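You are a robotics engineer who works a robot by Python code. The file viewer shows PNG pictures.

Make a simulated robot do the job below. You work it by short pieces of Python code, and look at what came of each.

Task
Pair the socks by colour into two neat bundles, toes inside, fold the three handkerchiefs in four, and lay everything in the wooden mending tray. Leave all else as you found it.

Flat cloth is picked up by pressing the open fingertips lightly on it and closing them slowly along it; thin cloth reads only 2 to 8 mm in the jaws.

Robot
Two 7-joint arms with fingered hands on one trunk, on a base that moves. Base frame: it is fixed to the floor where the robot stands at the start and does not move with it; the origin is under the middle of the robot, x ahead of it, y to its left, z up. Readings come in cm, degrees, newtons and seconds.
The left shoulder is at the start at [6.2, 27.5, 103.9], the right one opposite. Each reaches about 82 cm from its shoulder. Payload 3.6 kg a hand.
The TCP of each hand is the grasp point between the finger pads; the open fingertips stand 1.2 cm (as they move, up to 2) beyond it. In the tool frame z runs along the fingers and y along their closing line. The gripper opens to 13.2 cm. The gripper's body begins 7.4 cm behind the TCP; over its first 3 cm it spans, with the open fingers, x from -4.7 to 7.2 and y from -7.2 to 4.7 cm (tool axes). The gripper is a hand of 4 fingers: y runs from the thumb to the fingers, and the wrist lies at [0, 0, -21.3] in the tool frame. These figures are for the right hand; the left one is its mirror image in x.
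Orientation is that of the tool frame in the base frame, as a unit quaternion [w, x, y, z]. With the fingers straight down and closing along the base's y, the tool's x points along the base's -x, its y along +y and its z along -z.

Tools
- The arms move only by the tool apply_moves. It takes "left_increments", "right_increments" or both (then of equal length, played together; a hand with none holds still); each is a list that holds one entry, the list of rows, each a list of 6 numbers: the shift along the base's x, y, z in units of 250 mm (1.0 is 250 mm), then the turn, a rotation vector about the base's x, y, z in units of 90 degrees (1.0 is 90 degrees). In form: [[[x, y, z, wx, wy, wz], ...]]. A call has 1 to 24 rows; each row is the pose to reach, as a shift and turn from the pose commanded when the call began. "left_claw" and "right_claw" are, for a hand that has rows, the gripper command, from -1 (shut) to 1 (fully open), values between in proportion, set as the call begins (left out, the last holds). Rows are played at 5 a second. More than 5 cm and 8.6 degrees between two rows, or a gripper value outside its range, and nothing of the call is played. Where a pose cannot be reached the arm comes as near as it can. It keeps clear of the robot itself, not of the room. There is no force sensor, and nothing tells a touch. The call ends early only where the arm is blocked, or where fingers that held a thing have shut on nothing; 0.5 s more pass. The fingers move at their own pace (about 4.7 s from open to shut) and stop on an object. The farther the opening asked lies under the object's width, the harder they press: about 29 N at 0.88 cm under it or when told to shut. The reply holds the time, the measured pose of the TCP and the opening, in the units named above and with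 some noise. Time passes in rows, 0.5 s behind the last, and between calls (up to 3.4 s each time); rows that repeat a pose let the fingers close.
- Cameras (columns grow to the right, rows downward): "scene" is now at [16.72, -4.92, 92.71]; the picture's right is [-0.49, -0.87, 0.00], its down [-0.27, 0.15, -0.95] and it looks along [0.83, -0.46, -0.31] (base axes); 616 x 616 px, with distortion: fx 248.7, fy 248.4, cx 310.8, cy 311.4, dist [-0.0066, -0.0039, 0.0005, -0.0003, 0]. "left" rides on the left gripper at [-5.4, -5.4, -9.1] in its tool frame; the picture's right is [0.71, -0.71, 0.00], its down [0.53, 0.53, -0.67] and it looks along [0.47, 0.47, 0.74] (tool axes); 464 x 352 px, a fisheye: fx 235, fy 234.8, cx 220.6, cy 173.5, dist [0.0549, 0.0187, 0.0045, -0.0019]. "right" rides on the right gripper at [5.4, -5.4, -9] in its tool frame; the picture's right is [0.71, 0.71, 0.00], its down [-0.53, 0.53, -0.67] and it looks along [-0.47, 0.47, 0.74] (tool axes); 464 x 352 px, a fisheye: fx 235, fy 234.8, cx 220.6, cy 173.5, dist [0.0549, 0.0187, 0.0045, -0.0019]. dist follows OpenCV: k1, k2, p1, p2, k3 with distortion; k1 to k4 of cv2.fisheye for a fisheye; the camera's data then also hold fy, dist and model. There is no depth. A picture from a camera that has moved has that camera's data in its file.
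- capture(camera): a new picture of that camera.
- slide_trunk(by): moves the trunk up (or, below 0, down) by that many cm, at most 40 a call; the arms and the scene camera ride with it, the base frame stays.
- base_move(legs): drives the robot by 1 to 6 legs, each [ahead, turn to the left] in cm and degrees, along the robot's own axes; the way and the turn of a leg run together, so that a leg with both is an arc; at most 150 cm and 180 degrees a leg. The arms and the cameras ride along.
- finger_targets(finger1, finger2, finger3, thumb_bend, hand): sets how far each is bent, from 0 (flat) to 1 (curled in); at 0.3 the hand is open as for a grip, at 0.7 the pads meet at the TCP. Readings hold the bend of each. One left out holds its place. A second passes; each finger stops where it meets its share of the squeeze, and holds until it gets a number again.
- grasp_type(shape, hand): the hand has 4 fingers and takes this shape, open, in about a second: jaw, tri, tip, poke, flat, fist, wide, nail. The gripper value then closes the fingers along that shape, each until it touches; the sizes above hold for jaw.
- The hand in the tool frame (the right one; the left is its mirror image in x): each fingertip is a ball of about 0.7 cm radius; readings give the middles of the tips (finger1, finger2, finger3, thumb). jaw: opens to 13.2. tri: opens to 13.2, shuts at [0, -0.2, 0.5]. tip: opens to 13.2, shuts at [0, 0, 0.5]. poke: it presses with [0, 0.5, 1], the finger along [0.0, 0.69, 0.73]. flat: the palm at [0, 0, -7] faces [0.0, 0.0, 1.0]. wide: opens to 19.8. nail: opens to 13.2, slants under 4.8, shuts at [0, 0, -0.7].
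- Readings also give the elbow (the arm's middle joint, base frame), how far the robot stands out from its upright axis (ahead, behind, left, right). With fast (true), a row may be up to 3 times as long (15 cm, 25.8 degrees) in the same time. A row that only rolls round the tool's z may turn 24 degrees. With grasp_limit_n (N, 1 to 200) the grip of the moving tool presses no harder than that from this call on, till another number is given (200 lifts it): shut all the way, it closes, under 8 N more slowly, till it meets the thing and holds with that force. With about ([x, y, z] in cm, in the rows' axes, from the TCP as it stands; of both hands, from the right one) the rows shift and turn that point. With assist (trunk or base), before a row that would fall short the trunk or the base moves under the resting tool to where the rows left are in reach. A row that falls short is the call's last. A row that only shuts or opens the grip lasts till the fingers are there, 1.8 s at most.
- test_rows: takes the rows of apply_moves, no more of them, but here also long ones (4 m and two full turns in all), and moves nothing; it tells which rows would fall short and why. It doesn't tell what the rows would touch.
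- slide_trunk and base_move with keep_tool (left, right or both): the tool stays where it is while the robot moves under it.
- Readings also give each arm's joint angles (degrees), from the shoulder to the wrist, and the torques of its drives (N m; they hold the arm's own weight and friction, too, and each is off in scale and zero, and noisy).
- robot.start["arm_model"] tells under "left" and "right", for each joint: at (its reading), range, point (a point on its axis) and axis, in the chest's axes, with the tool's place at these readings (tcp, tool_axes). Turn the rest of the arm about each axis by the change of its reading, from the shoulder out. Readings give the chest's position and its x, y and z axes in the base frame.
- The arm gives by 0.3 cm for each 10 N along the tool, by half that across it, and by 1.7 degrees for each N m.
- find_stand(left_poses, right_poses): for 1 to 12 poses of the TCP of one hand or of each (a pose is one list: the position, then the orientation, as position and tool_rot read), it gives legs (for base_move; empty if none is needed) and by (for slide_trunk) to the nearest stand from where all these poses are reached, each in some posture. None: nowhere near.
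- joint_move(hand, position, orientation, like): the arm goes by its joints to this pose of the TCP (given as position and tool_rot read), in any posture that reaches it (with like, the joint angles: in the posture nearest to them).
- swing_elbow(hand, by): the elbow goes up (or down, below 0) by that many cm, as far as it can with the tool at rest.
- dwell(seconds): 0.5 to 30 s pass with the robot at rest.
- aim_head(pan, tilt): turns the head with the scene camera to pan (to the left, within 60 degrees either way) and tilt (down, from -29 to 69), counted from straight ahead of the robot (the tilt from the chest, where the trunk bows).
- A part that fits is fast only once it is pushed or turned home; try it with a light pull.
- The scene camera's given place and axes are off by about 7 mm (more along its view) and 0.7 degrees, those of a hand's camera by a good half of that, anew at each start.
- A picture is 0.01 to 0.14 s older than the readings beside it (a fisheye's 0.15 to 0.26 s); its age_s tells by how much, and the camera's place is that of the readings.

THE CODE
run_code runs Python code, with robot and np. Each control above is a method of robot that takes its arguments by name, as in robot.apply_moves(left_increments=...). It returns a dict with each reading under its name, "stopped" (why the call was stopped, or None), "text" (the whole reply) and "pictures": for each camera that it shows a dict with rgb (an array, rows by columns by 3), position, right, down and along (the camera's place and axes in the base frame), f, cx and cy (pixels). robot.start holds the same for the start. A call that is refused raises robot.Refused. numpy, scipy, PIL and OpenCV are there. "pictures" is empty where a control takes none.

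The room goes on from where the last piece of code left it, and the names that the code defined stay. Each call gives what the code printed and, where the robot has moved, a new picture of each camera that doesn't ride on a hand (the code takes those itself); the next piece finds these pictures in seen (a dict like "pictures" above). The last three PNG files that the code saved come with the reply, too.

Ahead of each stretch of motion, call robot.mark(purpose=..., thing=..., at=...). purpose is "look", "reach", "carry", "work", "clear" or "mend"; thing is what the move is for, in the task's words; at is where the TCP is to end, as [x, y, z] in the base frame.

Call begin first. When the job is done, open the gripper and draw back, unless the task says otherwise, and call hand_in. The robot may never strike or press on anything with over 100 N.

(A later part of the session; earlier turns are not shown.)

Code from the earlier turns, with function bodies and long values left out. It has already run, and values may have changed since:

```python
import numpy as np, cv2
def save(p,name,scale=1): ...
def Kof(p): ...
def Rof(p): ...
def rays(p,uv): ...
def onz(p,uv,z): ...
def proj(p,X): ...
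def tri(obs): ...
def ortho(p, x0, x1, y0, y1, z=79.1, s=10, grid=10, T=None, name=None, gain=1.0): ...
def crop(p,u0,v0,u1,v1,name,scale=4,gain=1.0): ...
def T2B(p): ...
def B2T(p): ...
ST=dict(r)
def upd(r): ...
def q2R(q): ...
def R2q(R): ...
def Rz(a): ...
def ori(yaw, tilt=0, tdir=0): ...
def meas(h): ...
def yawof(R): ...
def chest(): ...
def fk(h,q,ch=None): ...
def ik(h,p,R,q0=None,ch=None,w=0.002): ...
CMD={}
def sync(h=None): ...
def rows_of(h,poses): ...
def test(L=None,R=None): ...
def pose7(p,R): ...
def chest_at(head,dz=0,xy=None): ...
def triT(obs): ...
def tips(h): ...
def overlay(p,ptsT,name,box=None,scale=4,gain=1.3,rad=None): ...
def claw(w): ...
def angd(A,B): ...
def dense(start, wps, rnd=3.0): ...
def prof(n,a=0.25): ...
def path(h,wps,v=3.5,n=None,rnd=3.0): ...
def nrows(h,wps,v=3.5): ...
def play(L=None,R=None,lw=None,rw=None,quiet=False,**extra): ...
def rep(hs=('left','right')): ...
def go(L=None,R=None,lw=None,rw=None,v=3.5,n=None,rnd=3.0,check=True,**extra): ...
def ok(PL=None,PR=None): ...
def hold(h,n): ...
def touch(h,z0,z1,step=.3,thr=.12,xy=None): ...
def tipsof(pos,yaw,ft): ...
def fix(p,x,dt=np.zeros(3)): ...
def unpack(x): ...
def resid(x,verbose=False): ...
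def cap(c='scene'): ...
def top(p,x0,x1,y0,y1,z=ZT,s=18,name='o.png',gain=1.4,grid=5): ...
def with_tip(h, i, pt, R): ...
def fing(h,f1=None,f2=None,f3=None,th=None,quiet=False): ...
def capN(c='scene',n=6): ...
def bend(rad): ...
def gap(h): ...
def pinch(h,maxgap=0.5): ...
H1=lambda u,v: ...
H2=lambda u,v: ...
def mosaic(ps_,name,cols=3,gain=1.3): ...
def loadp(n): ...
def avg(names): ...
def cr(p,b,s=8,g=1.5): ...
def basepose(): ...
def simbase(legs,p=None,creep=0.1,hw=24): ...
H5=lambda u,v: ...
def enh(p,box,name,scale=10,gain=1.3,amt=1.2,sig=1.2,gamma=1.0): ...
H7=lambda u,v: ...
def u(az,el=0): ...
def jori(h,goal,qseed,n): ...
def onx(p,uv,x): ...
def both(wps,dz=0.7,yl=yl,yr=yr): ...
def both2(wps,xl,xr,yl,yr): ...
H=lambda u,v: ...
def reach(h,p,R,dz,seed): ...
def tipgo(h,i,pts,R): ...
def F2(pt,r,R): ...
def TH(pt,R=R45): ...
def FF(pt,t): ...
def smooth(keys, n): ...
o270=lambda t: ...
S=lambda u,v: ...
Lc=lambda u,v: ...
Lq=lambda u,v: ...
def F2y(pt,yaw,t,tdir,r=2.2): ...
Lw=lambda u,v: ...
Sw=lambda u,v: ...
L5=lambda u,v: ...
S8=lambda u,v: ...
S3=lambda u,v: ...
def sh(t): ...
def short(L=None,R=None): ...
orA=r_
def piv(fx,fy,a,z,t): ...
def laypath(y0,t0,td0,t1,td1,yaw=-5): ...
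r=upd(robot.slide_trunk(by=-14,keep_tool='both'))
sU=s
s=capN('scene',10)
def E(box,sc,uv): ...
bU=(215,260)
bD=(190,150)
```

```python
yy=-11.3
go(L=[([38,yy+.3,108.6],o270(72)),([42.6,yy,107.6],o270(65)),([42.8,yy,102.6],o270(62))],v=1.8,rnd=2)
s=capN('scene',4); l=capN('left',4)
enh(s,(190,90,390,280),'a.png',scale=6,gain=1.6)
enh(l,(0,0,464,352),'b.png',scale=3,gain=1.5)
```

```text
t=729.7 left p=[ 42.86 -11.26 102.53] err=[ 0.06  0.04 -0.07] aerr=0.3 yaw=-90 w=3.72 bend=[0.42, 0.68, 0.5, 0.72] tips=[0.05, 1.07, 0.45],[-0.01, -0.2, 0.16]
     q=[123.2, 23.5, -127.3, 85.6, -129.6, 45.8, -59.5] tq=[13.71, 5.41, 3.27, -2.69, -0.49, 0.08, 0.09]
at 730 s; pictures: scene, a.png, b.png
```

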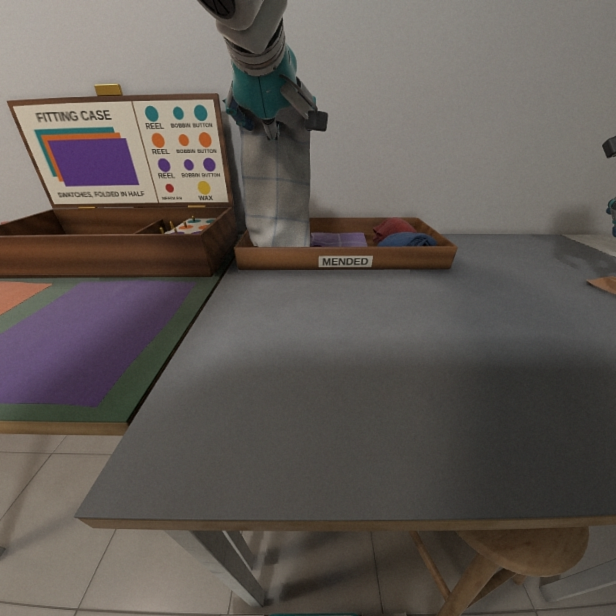

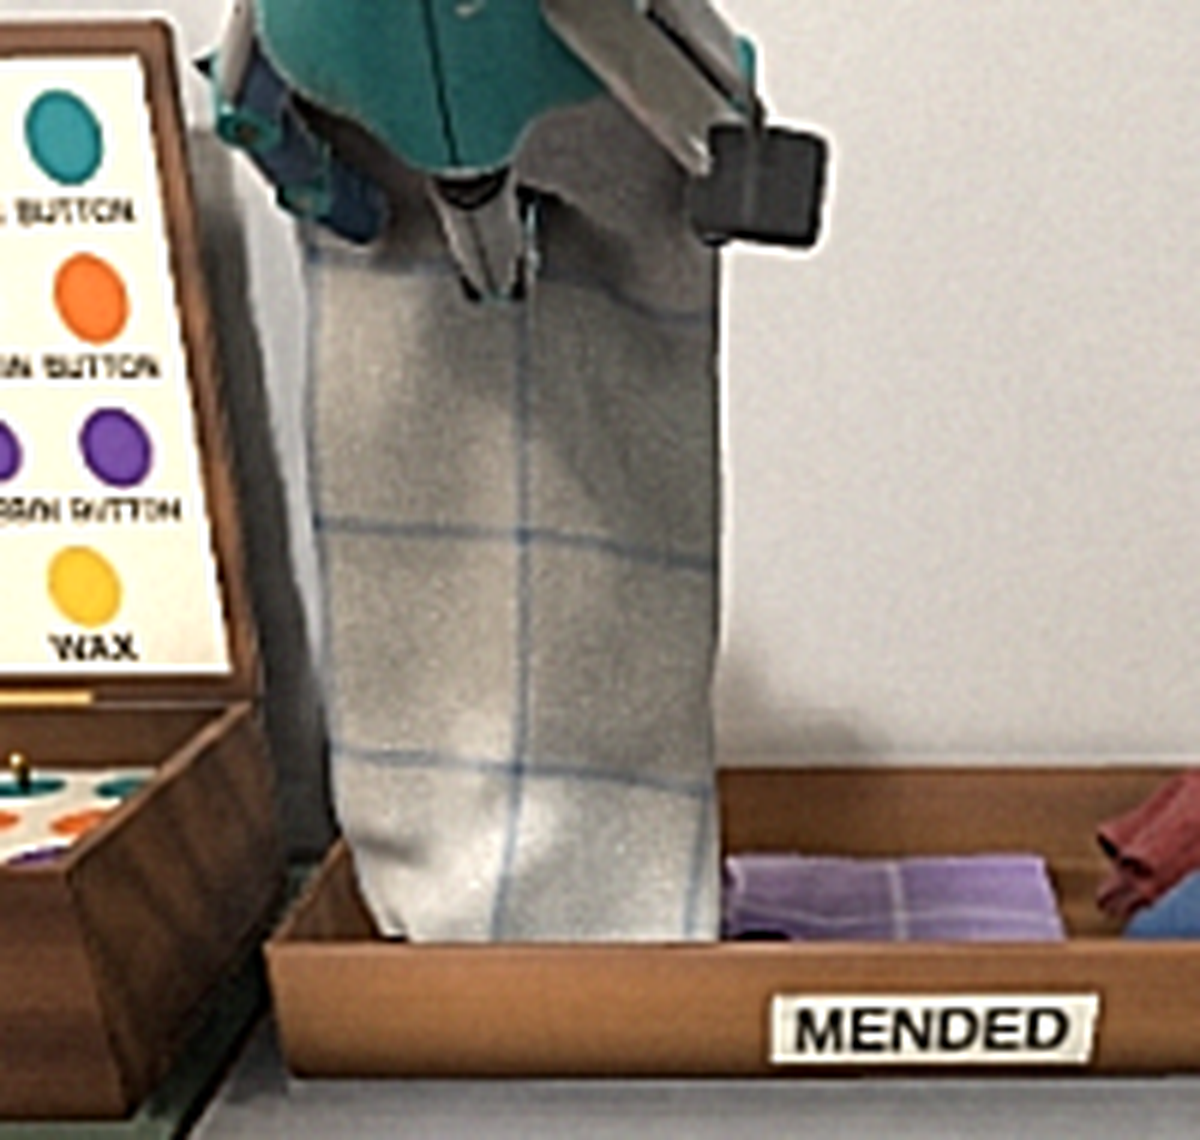

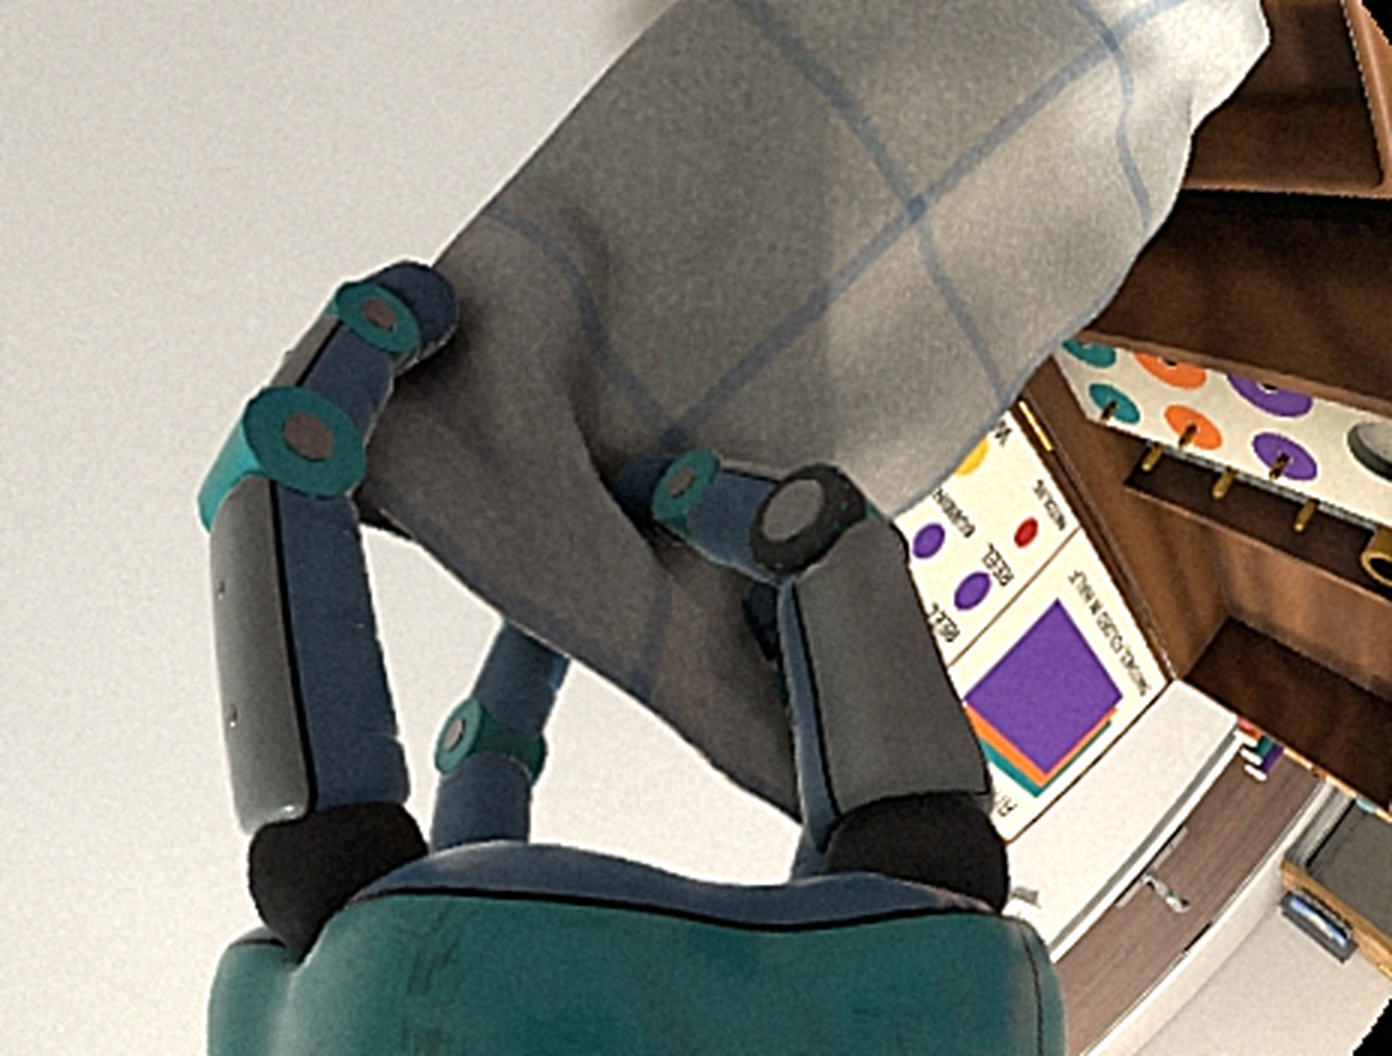

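```python
b=(190,90)
print(onx(s,[E(b,6,p) for p in [(330,752),(712,797),(522,770),(310,255),(718,320)]],43.8))
print('lilac',onx(s,[E(b,6,(728,858)),E(b,6,(1043,858))],56.5))
print('rim',onx(s,[E(b,6,(270,943))],38.6))
print(B2T(onz(l,[[1380/3,183/3],[1190/3,188/3]],84.6)))
print(triT([(s,E(b,6,(522,770))),(l,(1110/3,45/3))]), triT([(s,E(b,6,(522,535))),(l,(917/3,207/3))]))
```

```text
[[ 43.8   -4.5   89.12]
 [ 43.8  -16.48  87.66]
 [ 43.8  -10.48  88.53]
 [ 43.8   -5.94 101.88]
 [ 43.8  -16.78 100.36]]
lilac [[ 56.5  -17.03  81.74]
 [ 56.5  -30.03  81.67]]
rim [[38.6  -3.14 84.86]]
[[38.83 -3.52 84.6 ]
 [44.74 -3.06 84.6 ]]
(array([ 41.62, -10.69,  89.12]), array([0.08, 0.08])) (array([ 42.09, -11.33,  95.28]), array([0.13, 0.13]))
at 730 s; pictures: none, as the robot has not moved
```

```python
yy=-11.1
robot.mark(purpose='work',thing='white handkerchief',at=list(T2B([53.6,yy,91.2])))
go(L=[([44.1,yy,101.7],o270(61)),([45.7,yy,99.9],o270(60)),([49.8,yy,95.5],o270(59)),([53.6,yy,91.2],o270(58))],v=1.4,rnd=1)
s=capN('scene',4); l=capN('left',6)
enh(s,(210,130,390,280),'a.png',scale=7,gain=1.6)
enh(l,(0,0,464,352),'b.png',scale=3,gain=1.7)
```

```text
t=733.8 left p=[ 53.7  -11.05  91.22] err=[0.1  0.05 0.02] aerr=0.3 yaw=-90 w=3.72 bend=[0.42, 0.68, 0.5, 0.72] tips=[0.05, 1.07, 0.45],[-0.01, -0.2, 0.16]
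     q=[95.4, 5.9, -122.9, 30.2, -109.9, 29.9, -98.5] tq=[15.96, 4.77, 2.18, -2.91, -0.32, -0.3, 0.04]
at 734 s; pictures: scene, a.png, b.png
```

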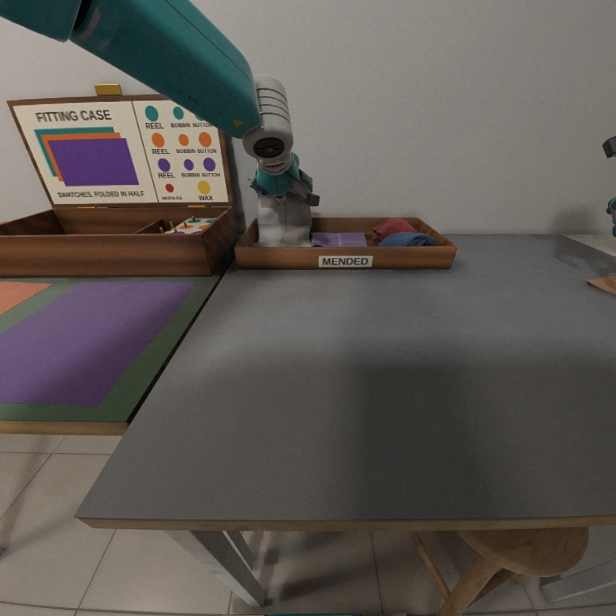

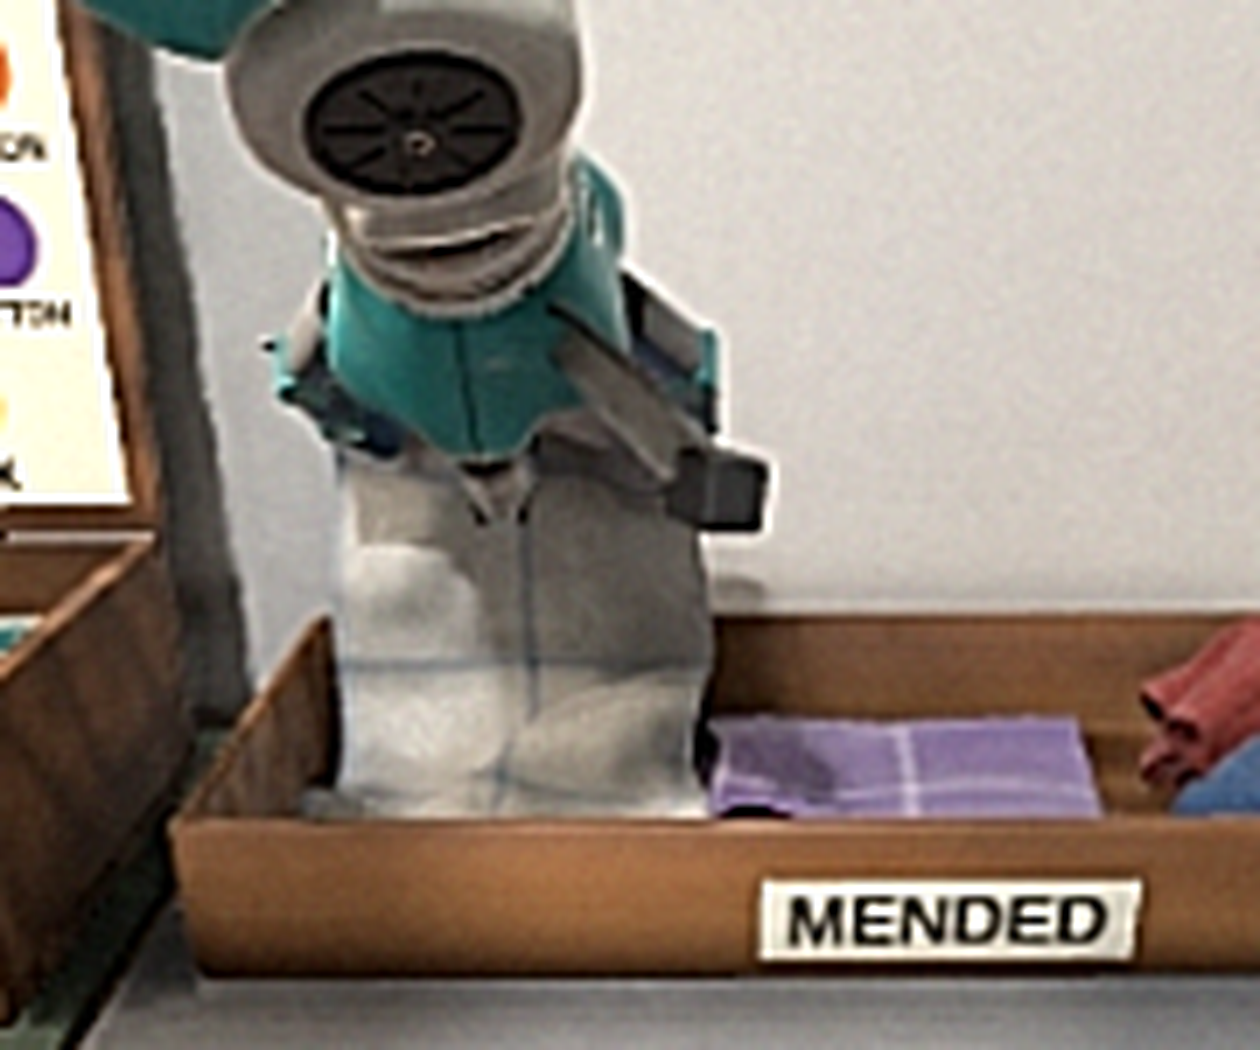

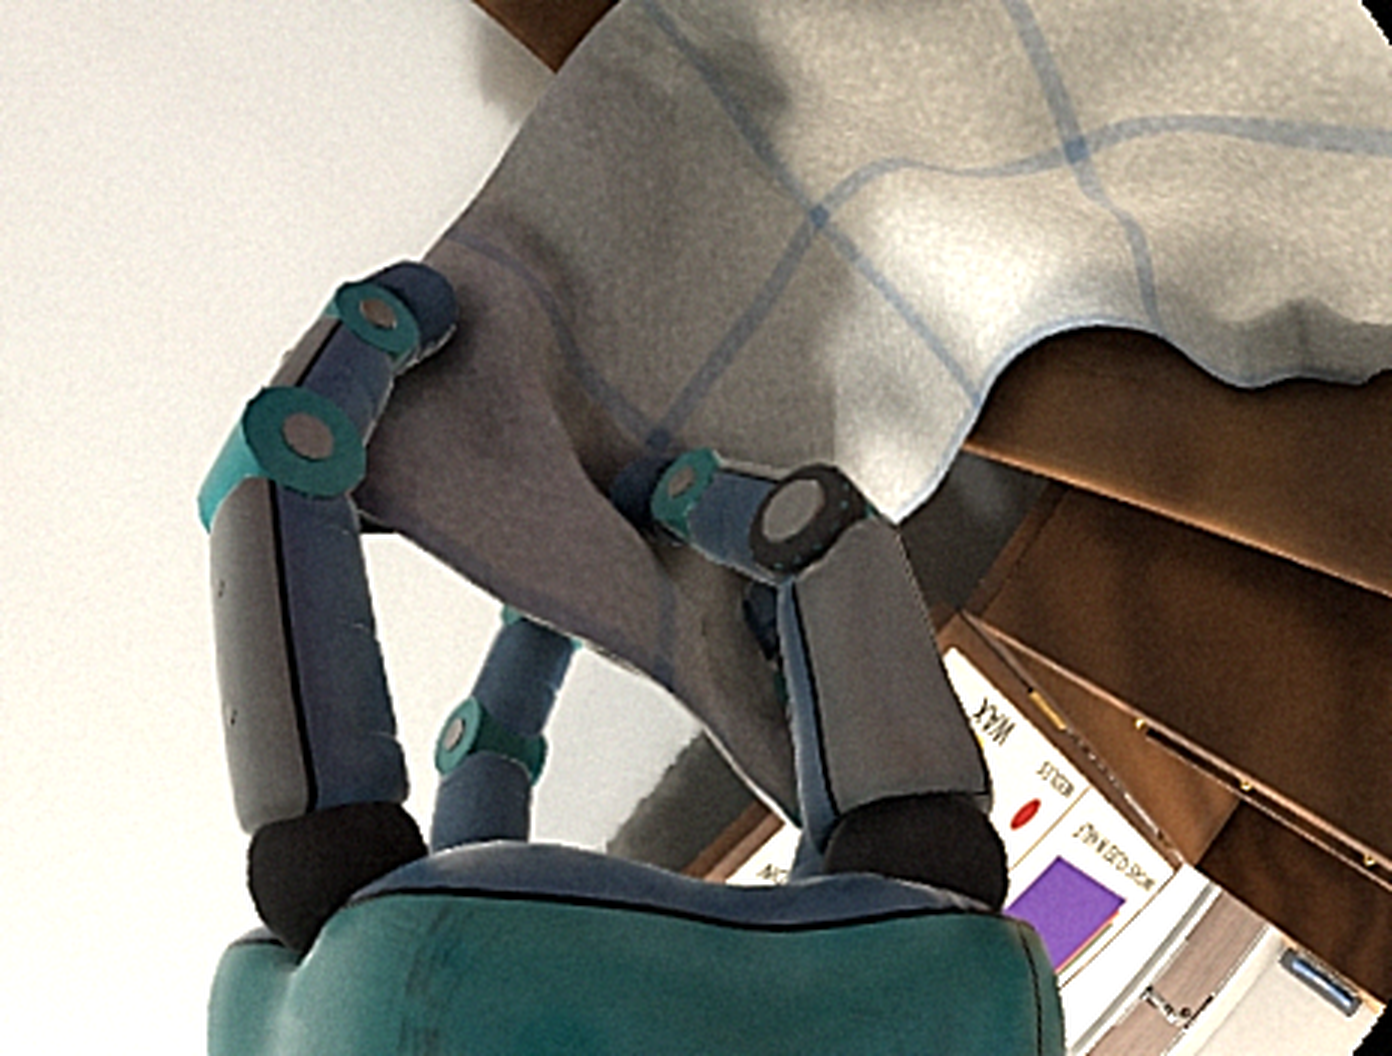

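```python
b=(210,130)
for z in (81.2,81.8): print(z,B2T(onz(l,np.array([[1075,150],[1020,5],[1155,325],[1388,143],[1250,385],[1388,372]])/3,z)).round(1).tolist())
print(triT([(s,E(b,7,(532,665))),(l,(818/3,213/3))]),triT([(s,E(b,7,(503,778))),(l,(1075/3,150/3))]))
print('wall',B2T(onz(l,np.array([[968,445],[1388,592]])/3,84.6)))
```

```text
81.2 [[51.1, -10.1, 81.2], [50.5, -13.0, 81.2], [51.2, -5.3, 81.2], [45.7, -9.8, 81.2], [49.3, -3.8, 81.2], [46.2, -5.0, 81.2]]
81.8 [[50.5, -10.5, 81.8], [50.0, -13.2, 81.8], [50.7, -6.0, 81.8], [45.5, -10.2, 81.8], [48.9, -4.6, 81.8], [46.0, -5.7, 81.8]]
(array([ 55.99, -11.02,  83.75]), array([0.11, 0.11])) (array([ 50.67, -10.33,  81.69]), array([0.05, 0.05]))
wall [[55.65 -3.72 84.6 ]
 [45.05 -3.49 84.6 ]]
at 734 s; pictures: none, as the robot has not moved
```

```python
yy=-10.9
robot.mark(purpose='work',thing='white handkerchief',at=list(T2B([50.0,yy,85.5])))
go(L=[([53.0,yy,89.3],o270(55)),([51.5,yy,87.2],o270(51)),([50.0,yy,85.6],o270(47))],v=1.2,rnd=1)
s=capN('scene',4); l=capN('left',6)
enh(s,(210,150,390,280),'a.png',scale=7,gain=1.6)
enh(l,(0,0,464,352),'b.png',scale=3,gain=1.9)
```

```text
t=735.7 left p=[ 50.05 -10.92  85.57] err=[ 0.05 -0.02 -0.03] aerr=0.5 yaw=-90 w=3.72 bend=[0.42, 0.68, 0.5, 0.72] tips=[0.05, 1.07, 0.45],[-0.01, -0.2, 0.16]
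     q=[93.3, 7.9, -118.6, 35.5, -101.4, 33.9, -108.0] tq=[16.67, 5.83, 2.61, -2.03, -0.3, -0.31, 0.02]
at 736 s; pictures: scene, a.png, b.png
```

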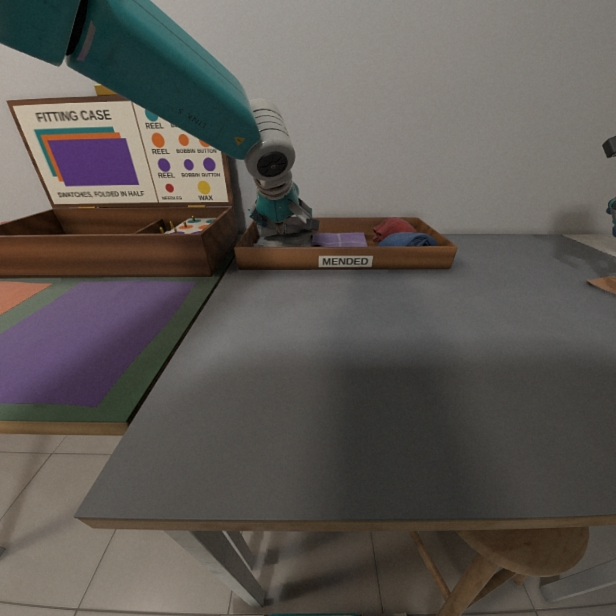

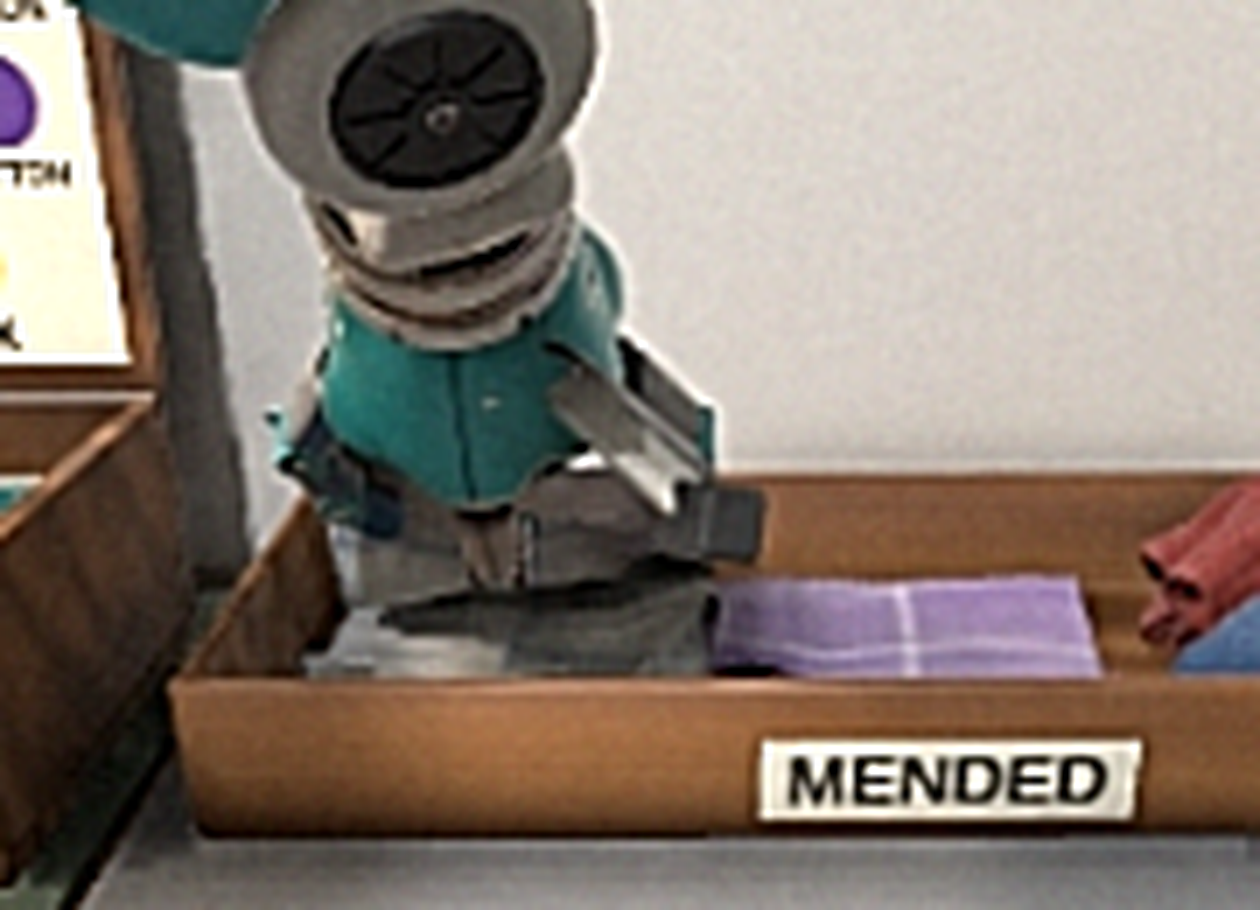

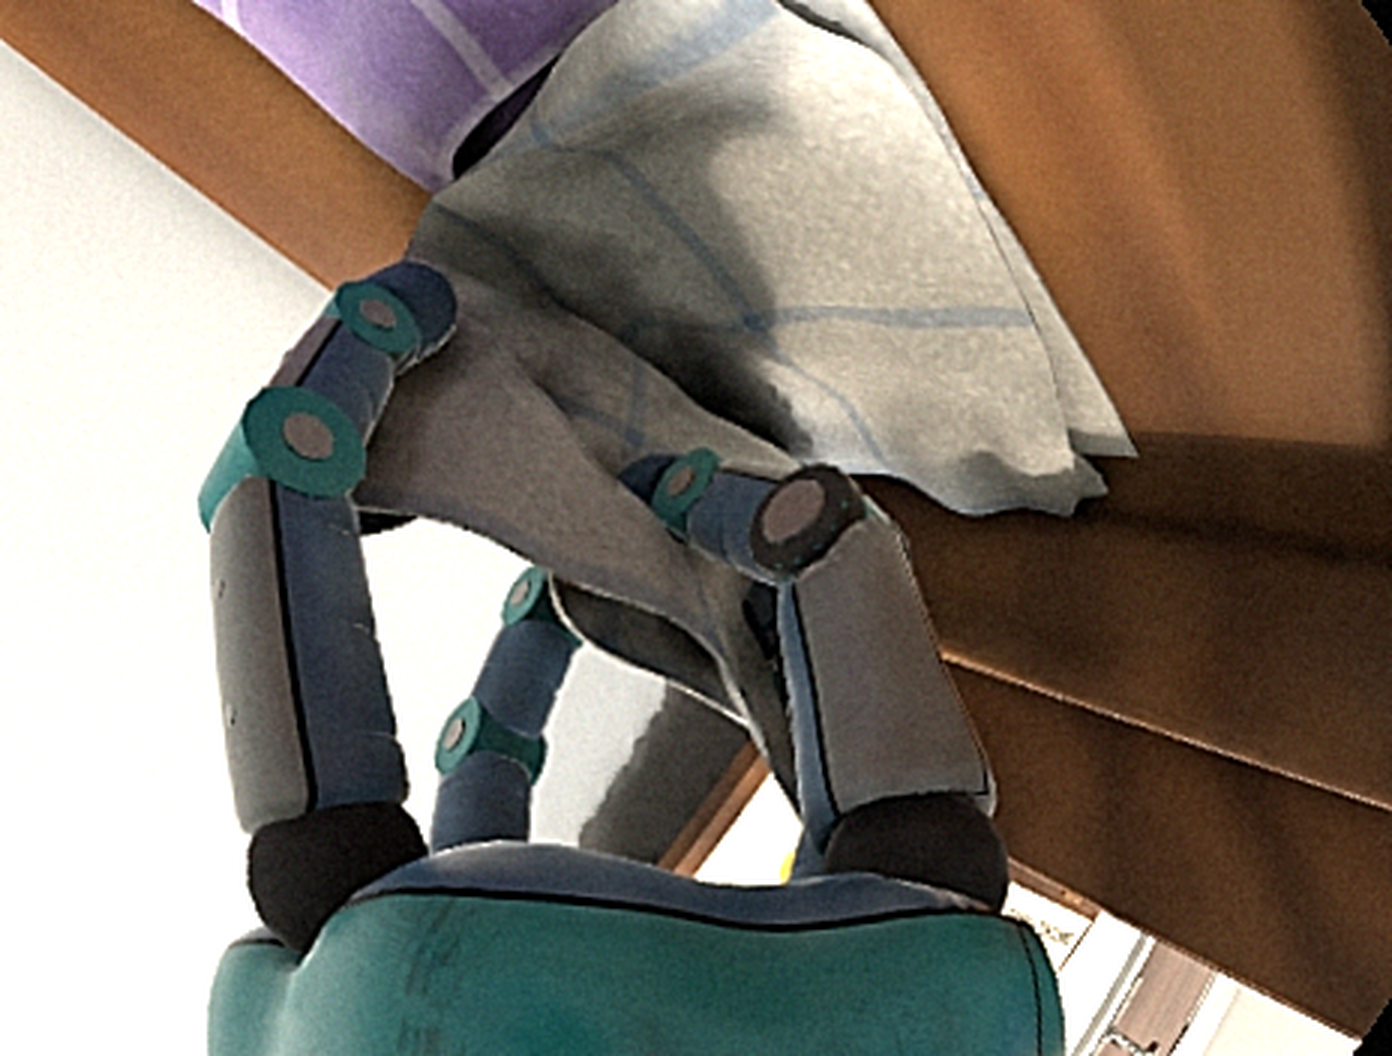

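```python
print(B2T(onz(l,np.array([[1138,457],[1030,318],[870,2],[985,195],[1105,490]])/3,81.0)).round(1).tolist())
print(B2T(onz(l,np.array([[1030,318],[755,322],[540,132]])/3,81.5)).round(1).tolist())
print(B2T(l['position']))
```

```text
[[44.1, -7.0, 81.0], [44.6, -10.3, 81.0], [43.9, -15.2, 81.0], [44.2, -12.4, 81.0], [45.1, -5.9, 81.0]]
[[44.2, -10.8, 81.5], [49.6, -11.4, 81.5], [50.0, -16.5, 81.5]]
[ 39.06 -16.67  87.62]
at 736 s; pictures: none, as the robot has not moved
```

```python
robot.mark(purpose='clear',thing='white handkerchief',at=list(T2B([40,yy,90])))
play(L=[([49.7,yy,85.4],o270(46)),([49.4,yy,85.3],o270(45))],quiet=True)
fing('left',f2=0.5,th=0.66)
l1=capN('left',3)
go(L=[([47.5,yy,85.9],o270(44)),([45.8,yy,87.0],o270(44)),([43.3,yy,87.7],o270(45)),([40.5,yy,90],o270(45))],v=1.2,rnd=1)
s=capN('scene',4); l=capN('left',6)
enh(l1,(0,0,464,352),'c.png',scale=2,gain=1.9)
enh(s,(210,150,390,280),'a.png',scale=7,gain=1.6)
enh(l,(0,0,464,352),'b.png',scale=3,gain=1.9)
```

```text
left [0.42, 0.64, 0.5, 0.66] [[-5.27, -0.04, 0.79], [0.0, 1.75, 0.52], [4.01, 0.07, 0.47], [0.06, -1.34, 0.43]]
t=740.4 left p=[ 40.57 -10.88  89.97] err=[ 0.07  0.02 -0.03] aerr=0.3 yaw=-90 w=3.84 bend=[0.42, 0.5, 0.5, 0.66] tips=[-0.01, 4.1, 0.56],[0.06, -1.34, 0.43]
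     q=[110.6, 21.3, -123.6, 79.2, -117.3, 41.6, -74.1] tq=[14.49, 5.29, 3.67, -1.69, -0.21, -0.14, -0.02]
at 740 s; pictures: scene, c.png, a.png, b.png
```

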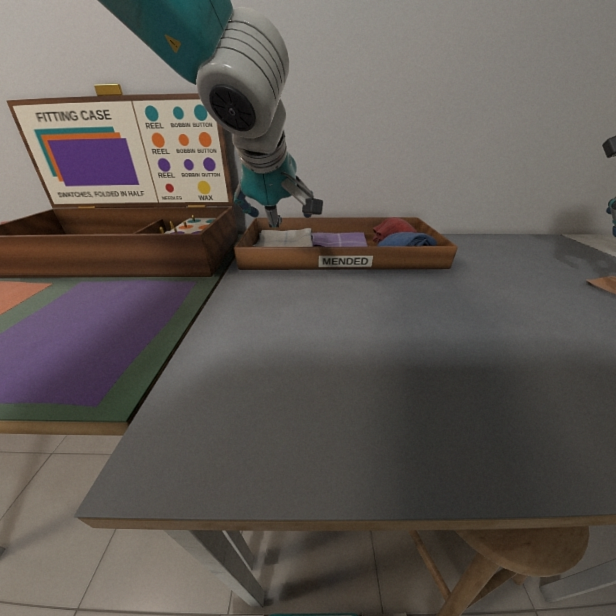

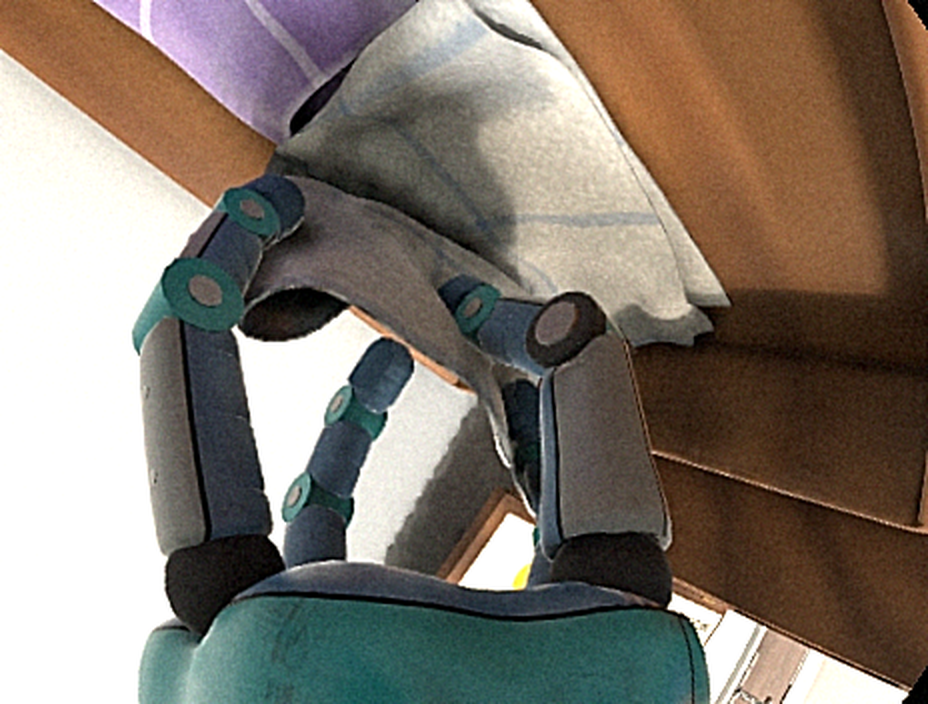

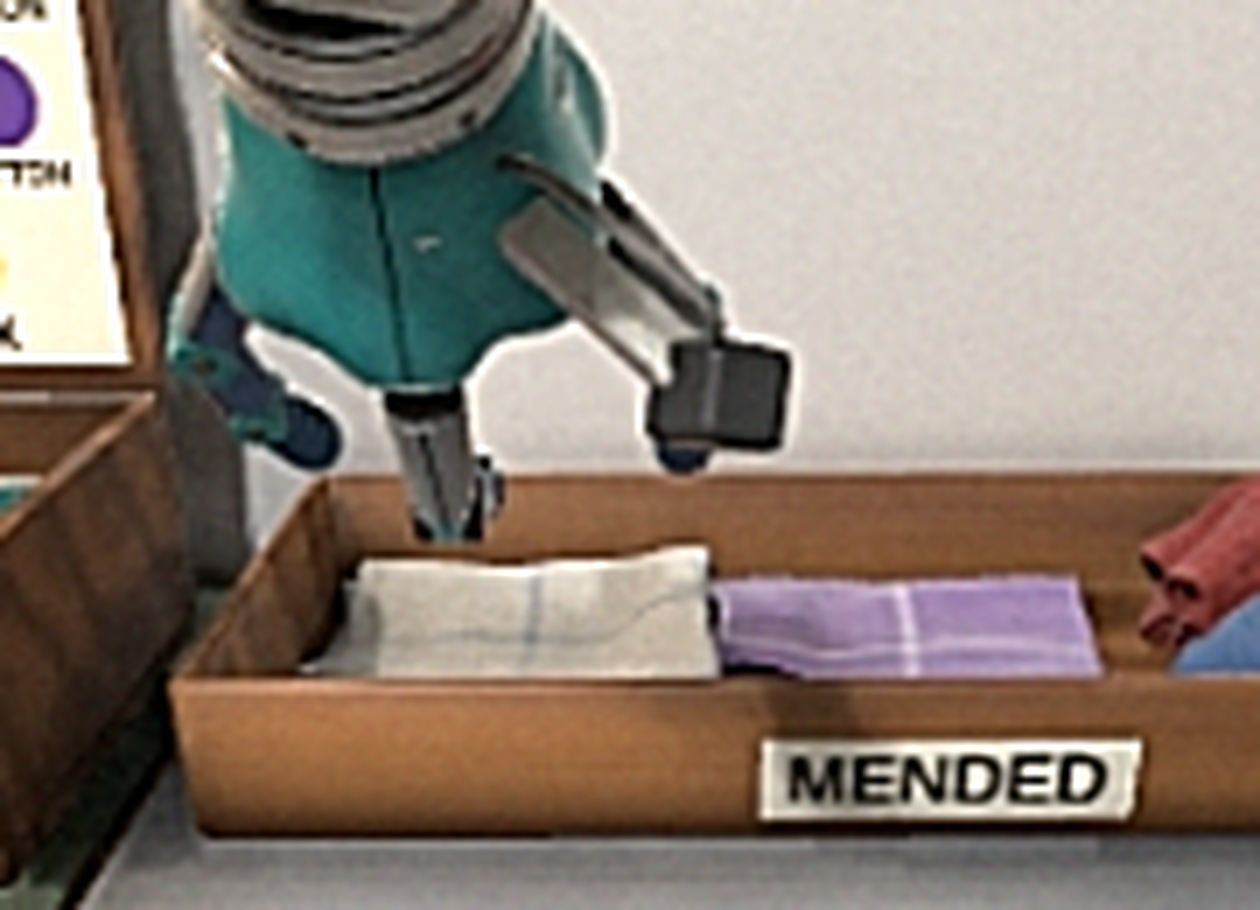

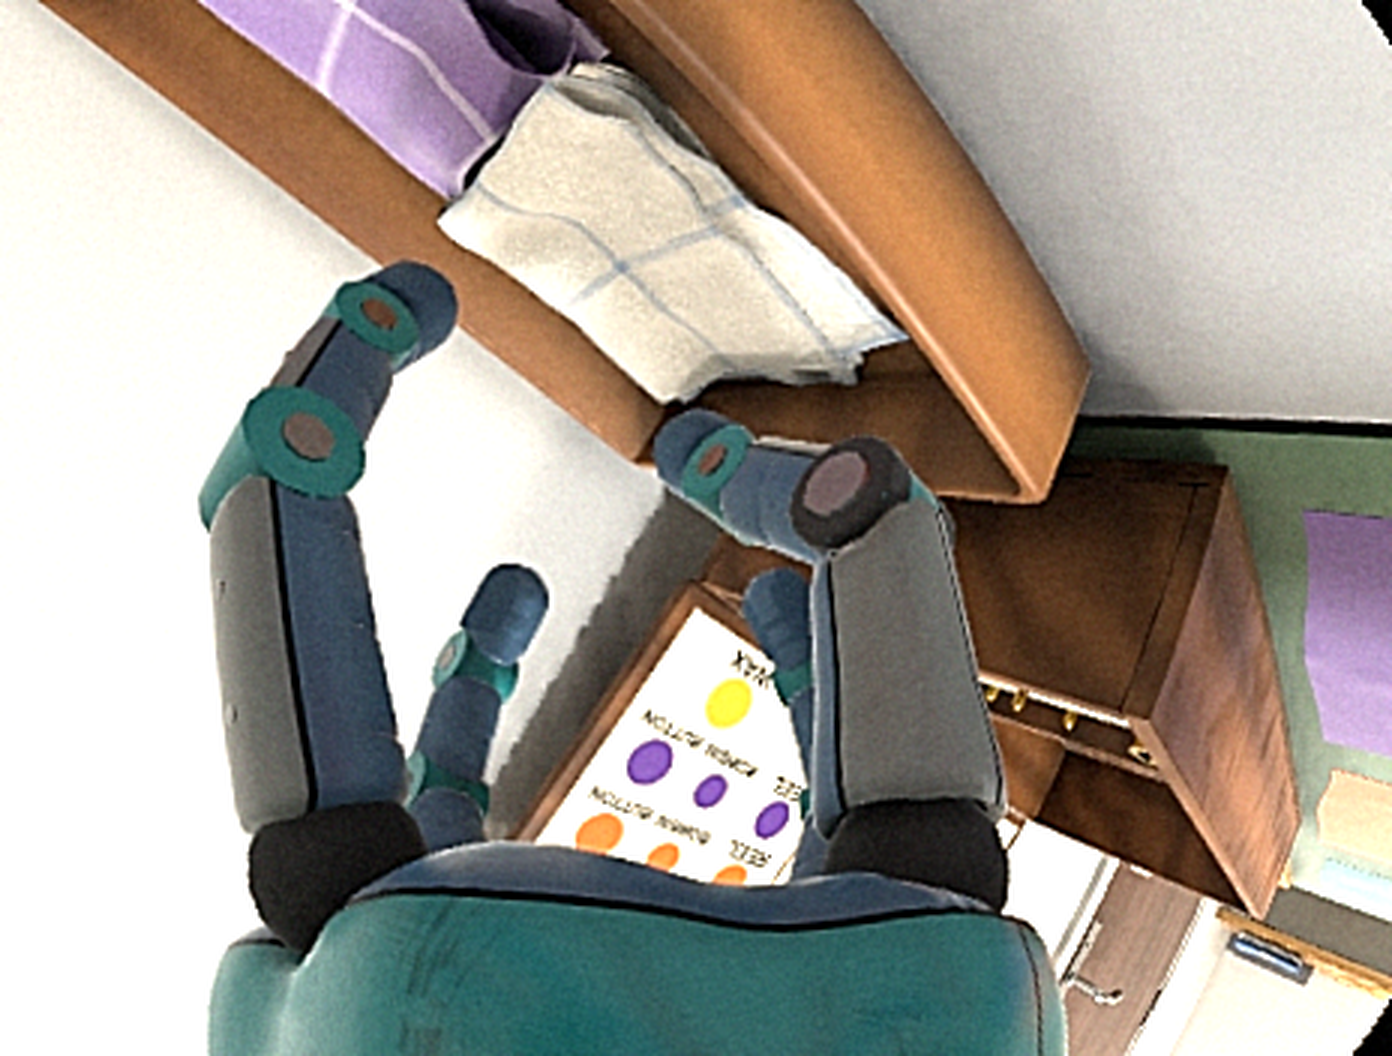

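```python
r_=capN('right',8)
enh(r_,(170,40,340,210),'b.png',scale=7,gain=1.6)
enh(orA,(130,0,260,130),'a.png',scale=7,gain=1.6)
print(meas('right')[0])
```

```text
[ 31.53 -66.5   90.08]
at 740 s; pictures: b.png, a.png
```

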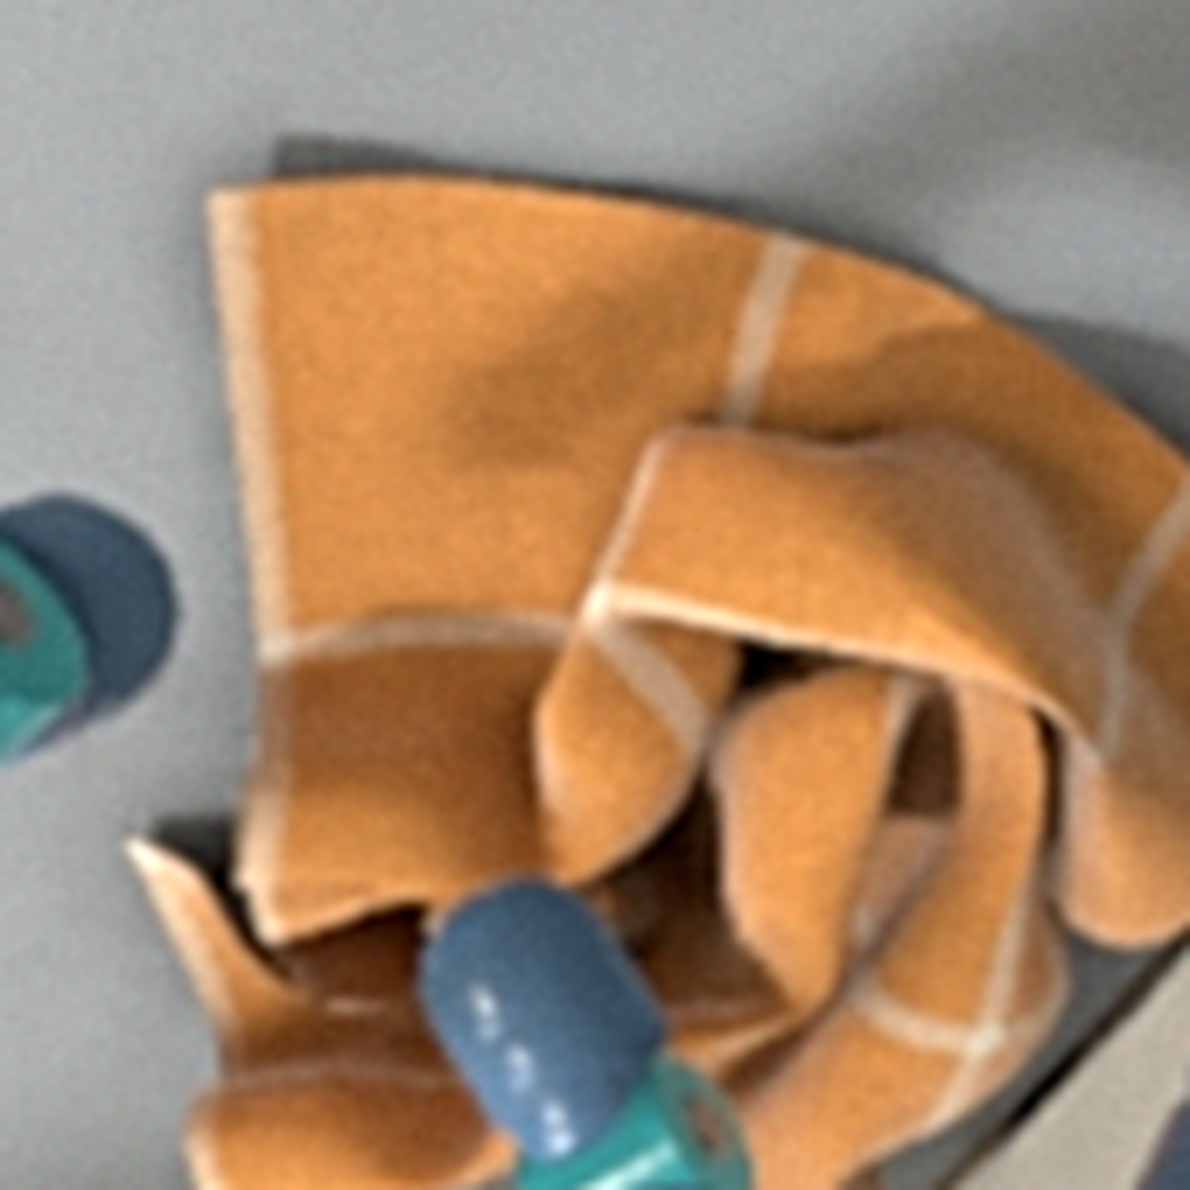

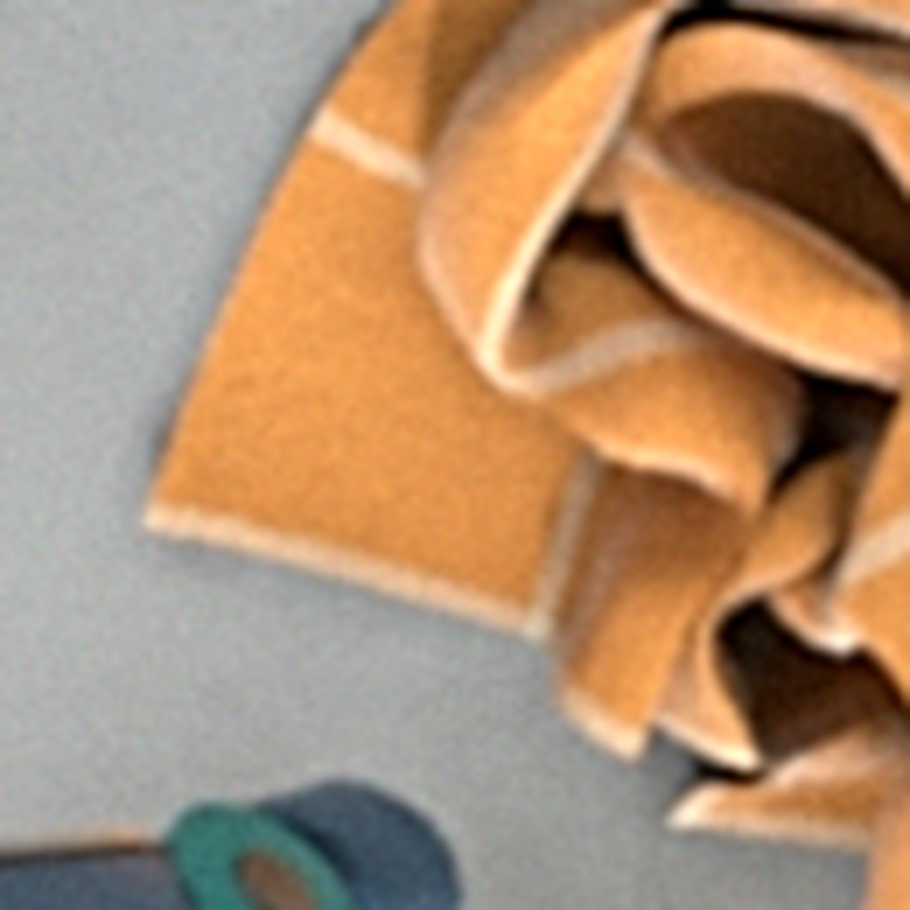

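```python
bA=(130,0); bB=(170,40)
for n,a,b in [('corner',(143,523),(207,192)),('hemstripe',(540,632),(262,652)),('edgestripe',(315,125),(792,238)),('heapfold',(490,365),(597,600)),('other tip',(668,825),(127,843))]:
    print(n,triT([(orA,E(bA,7,a)),(r_,E(bB,7,b))]), B2T(onz(r_,[E(bB,7,b)],80.4)))
```

```text
corner (array([ 33.15, -64.59,  81.53]), array([0.12, 0.12])) [[ 32.71 -64.54  80.4 ]]
hemstripe (array([ 27.46, -67.33,  80.88]), array([0.15, 0.15])) [[ 27.04 -67.33  80.4 ]]
edgestripe (array([ 35.08, -70.78,  81.08]), array([0.06, 0.06])) [[ 34.9 -71.   80.4]]
heapfold (array([ 30.85, -70.28,  82.92]), array([0.17, 0.17])) [[ 29.5  -71.12  80.4 ]]
other tip (array([ 23.82, -66.57,  81.09]), array([0.08, 0.08])) [[ 23.18 -66.61  80.4 ]]
at 740 s; pictures: none, as the robot has not moved
```

```python
tipc=np.array([33.15,-64.55]); dv=np.array([np.cos(np.radians(-113)),np.sin(np.radians(-113))])
Ro=ori(157,36,-113)
def thp(d,z): return with_tip('right',3,[*(tipc+d*dv),z],Ro)
print(np.round(Ro,2), ST['right_fingertips'])
for d,z in [(-2.2,81.8),(1.3,81.05)]:
    p,R=thp(d,z); print(np.round(p,1),np.round(np.array(ST['right_fingertips'])@R.T+p,1).tolist(),'cam',np.round(p+R@np.array([5.4,-5.4,-9]),1))
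print(short(R=path('right',[thp(-2.5,84),thp(-2.2,81.2),thp(1.3,81.05)],n=16)))
```

```text
[[ 0.92 -0.32 -0.23]
 [-0.39 -0.74 -0.54]
 [-0.    0.59 -0.81]] [[9.58, -0.03, -0.95], [0.06, 2.19, 0.54], [-9.2, 0.04, -0.6], [0.01, -2.18, 0.59]]
[ 33.4 -63.8  83.6] [[42.5, -67.0, 84.3], [32.7, -65.8, 84.4], [25.1, -59.9, 84.1], [34.0, -62.5, 81.8]] cam [ 42.2 -57.   87.7]
[ 32.1 -67.   82.8] [[41.1, -70.3, 83.6], [31.3, -69.0, 83.7], [23.7, -63.2, 83.3], [32.6, -65.7, 81.0]] cam [ 40.8 -60.3  86.9]
ok
at 740 s; pictures: scene
```

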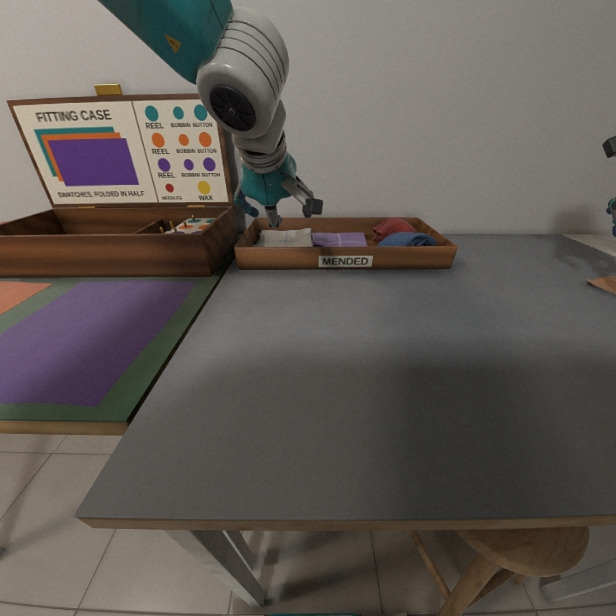

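```python
robot.mark(purpose='reach',thing='orange handkerchief',at=list(T2B(thp(1.3,81.05)[0])))
go(R=[thp(-2.6,84),thp(-2.2,81.3)],v=2.8,rnd=1.5)
r_=capN('right',8)
enh(r_,(100,40,380,300),'b.png',scale=4,gain=1.6)
print(tips('right'))
```

```text
t=743.2 right p=[ 33.39 -63.84  83.02] err=[-0.06 -0.02 -0.04] aerr=0.2 yaw=157 w=2.96 bend=[0.05, 0.61, 0.09, 0.61] tips=[0.06, 2.19, 0.54],[0.01, -2.18, 0.59]
     q=[82.5, 37.6, -108.3, 36.5, -89.6, 87.7, -50.8] tq=[13.51, 5.52, 2.3, -1.65, -0.17, 0.21, 0.04]
[[ 42.45 -67.02  83.77]
 [ 32.64 -65.79  83.87]
 [ 25.03 -59.98  83.53]
 [ 33.95 -62.54  81.26]]
at 743 s; pictures: scene, b.png
```

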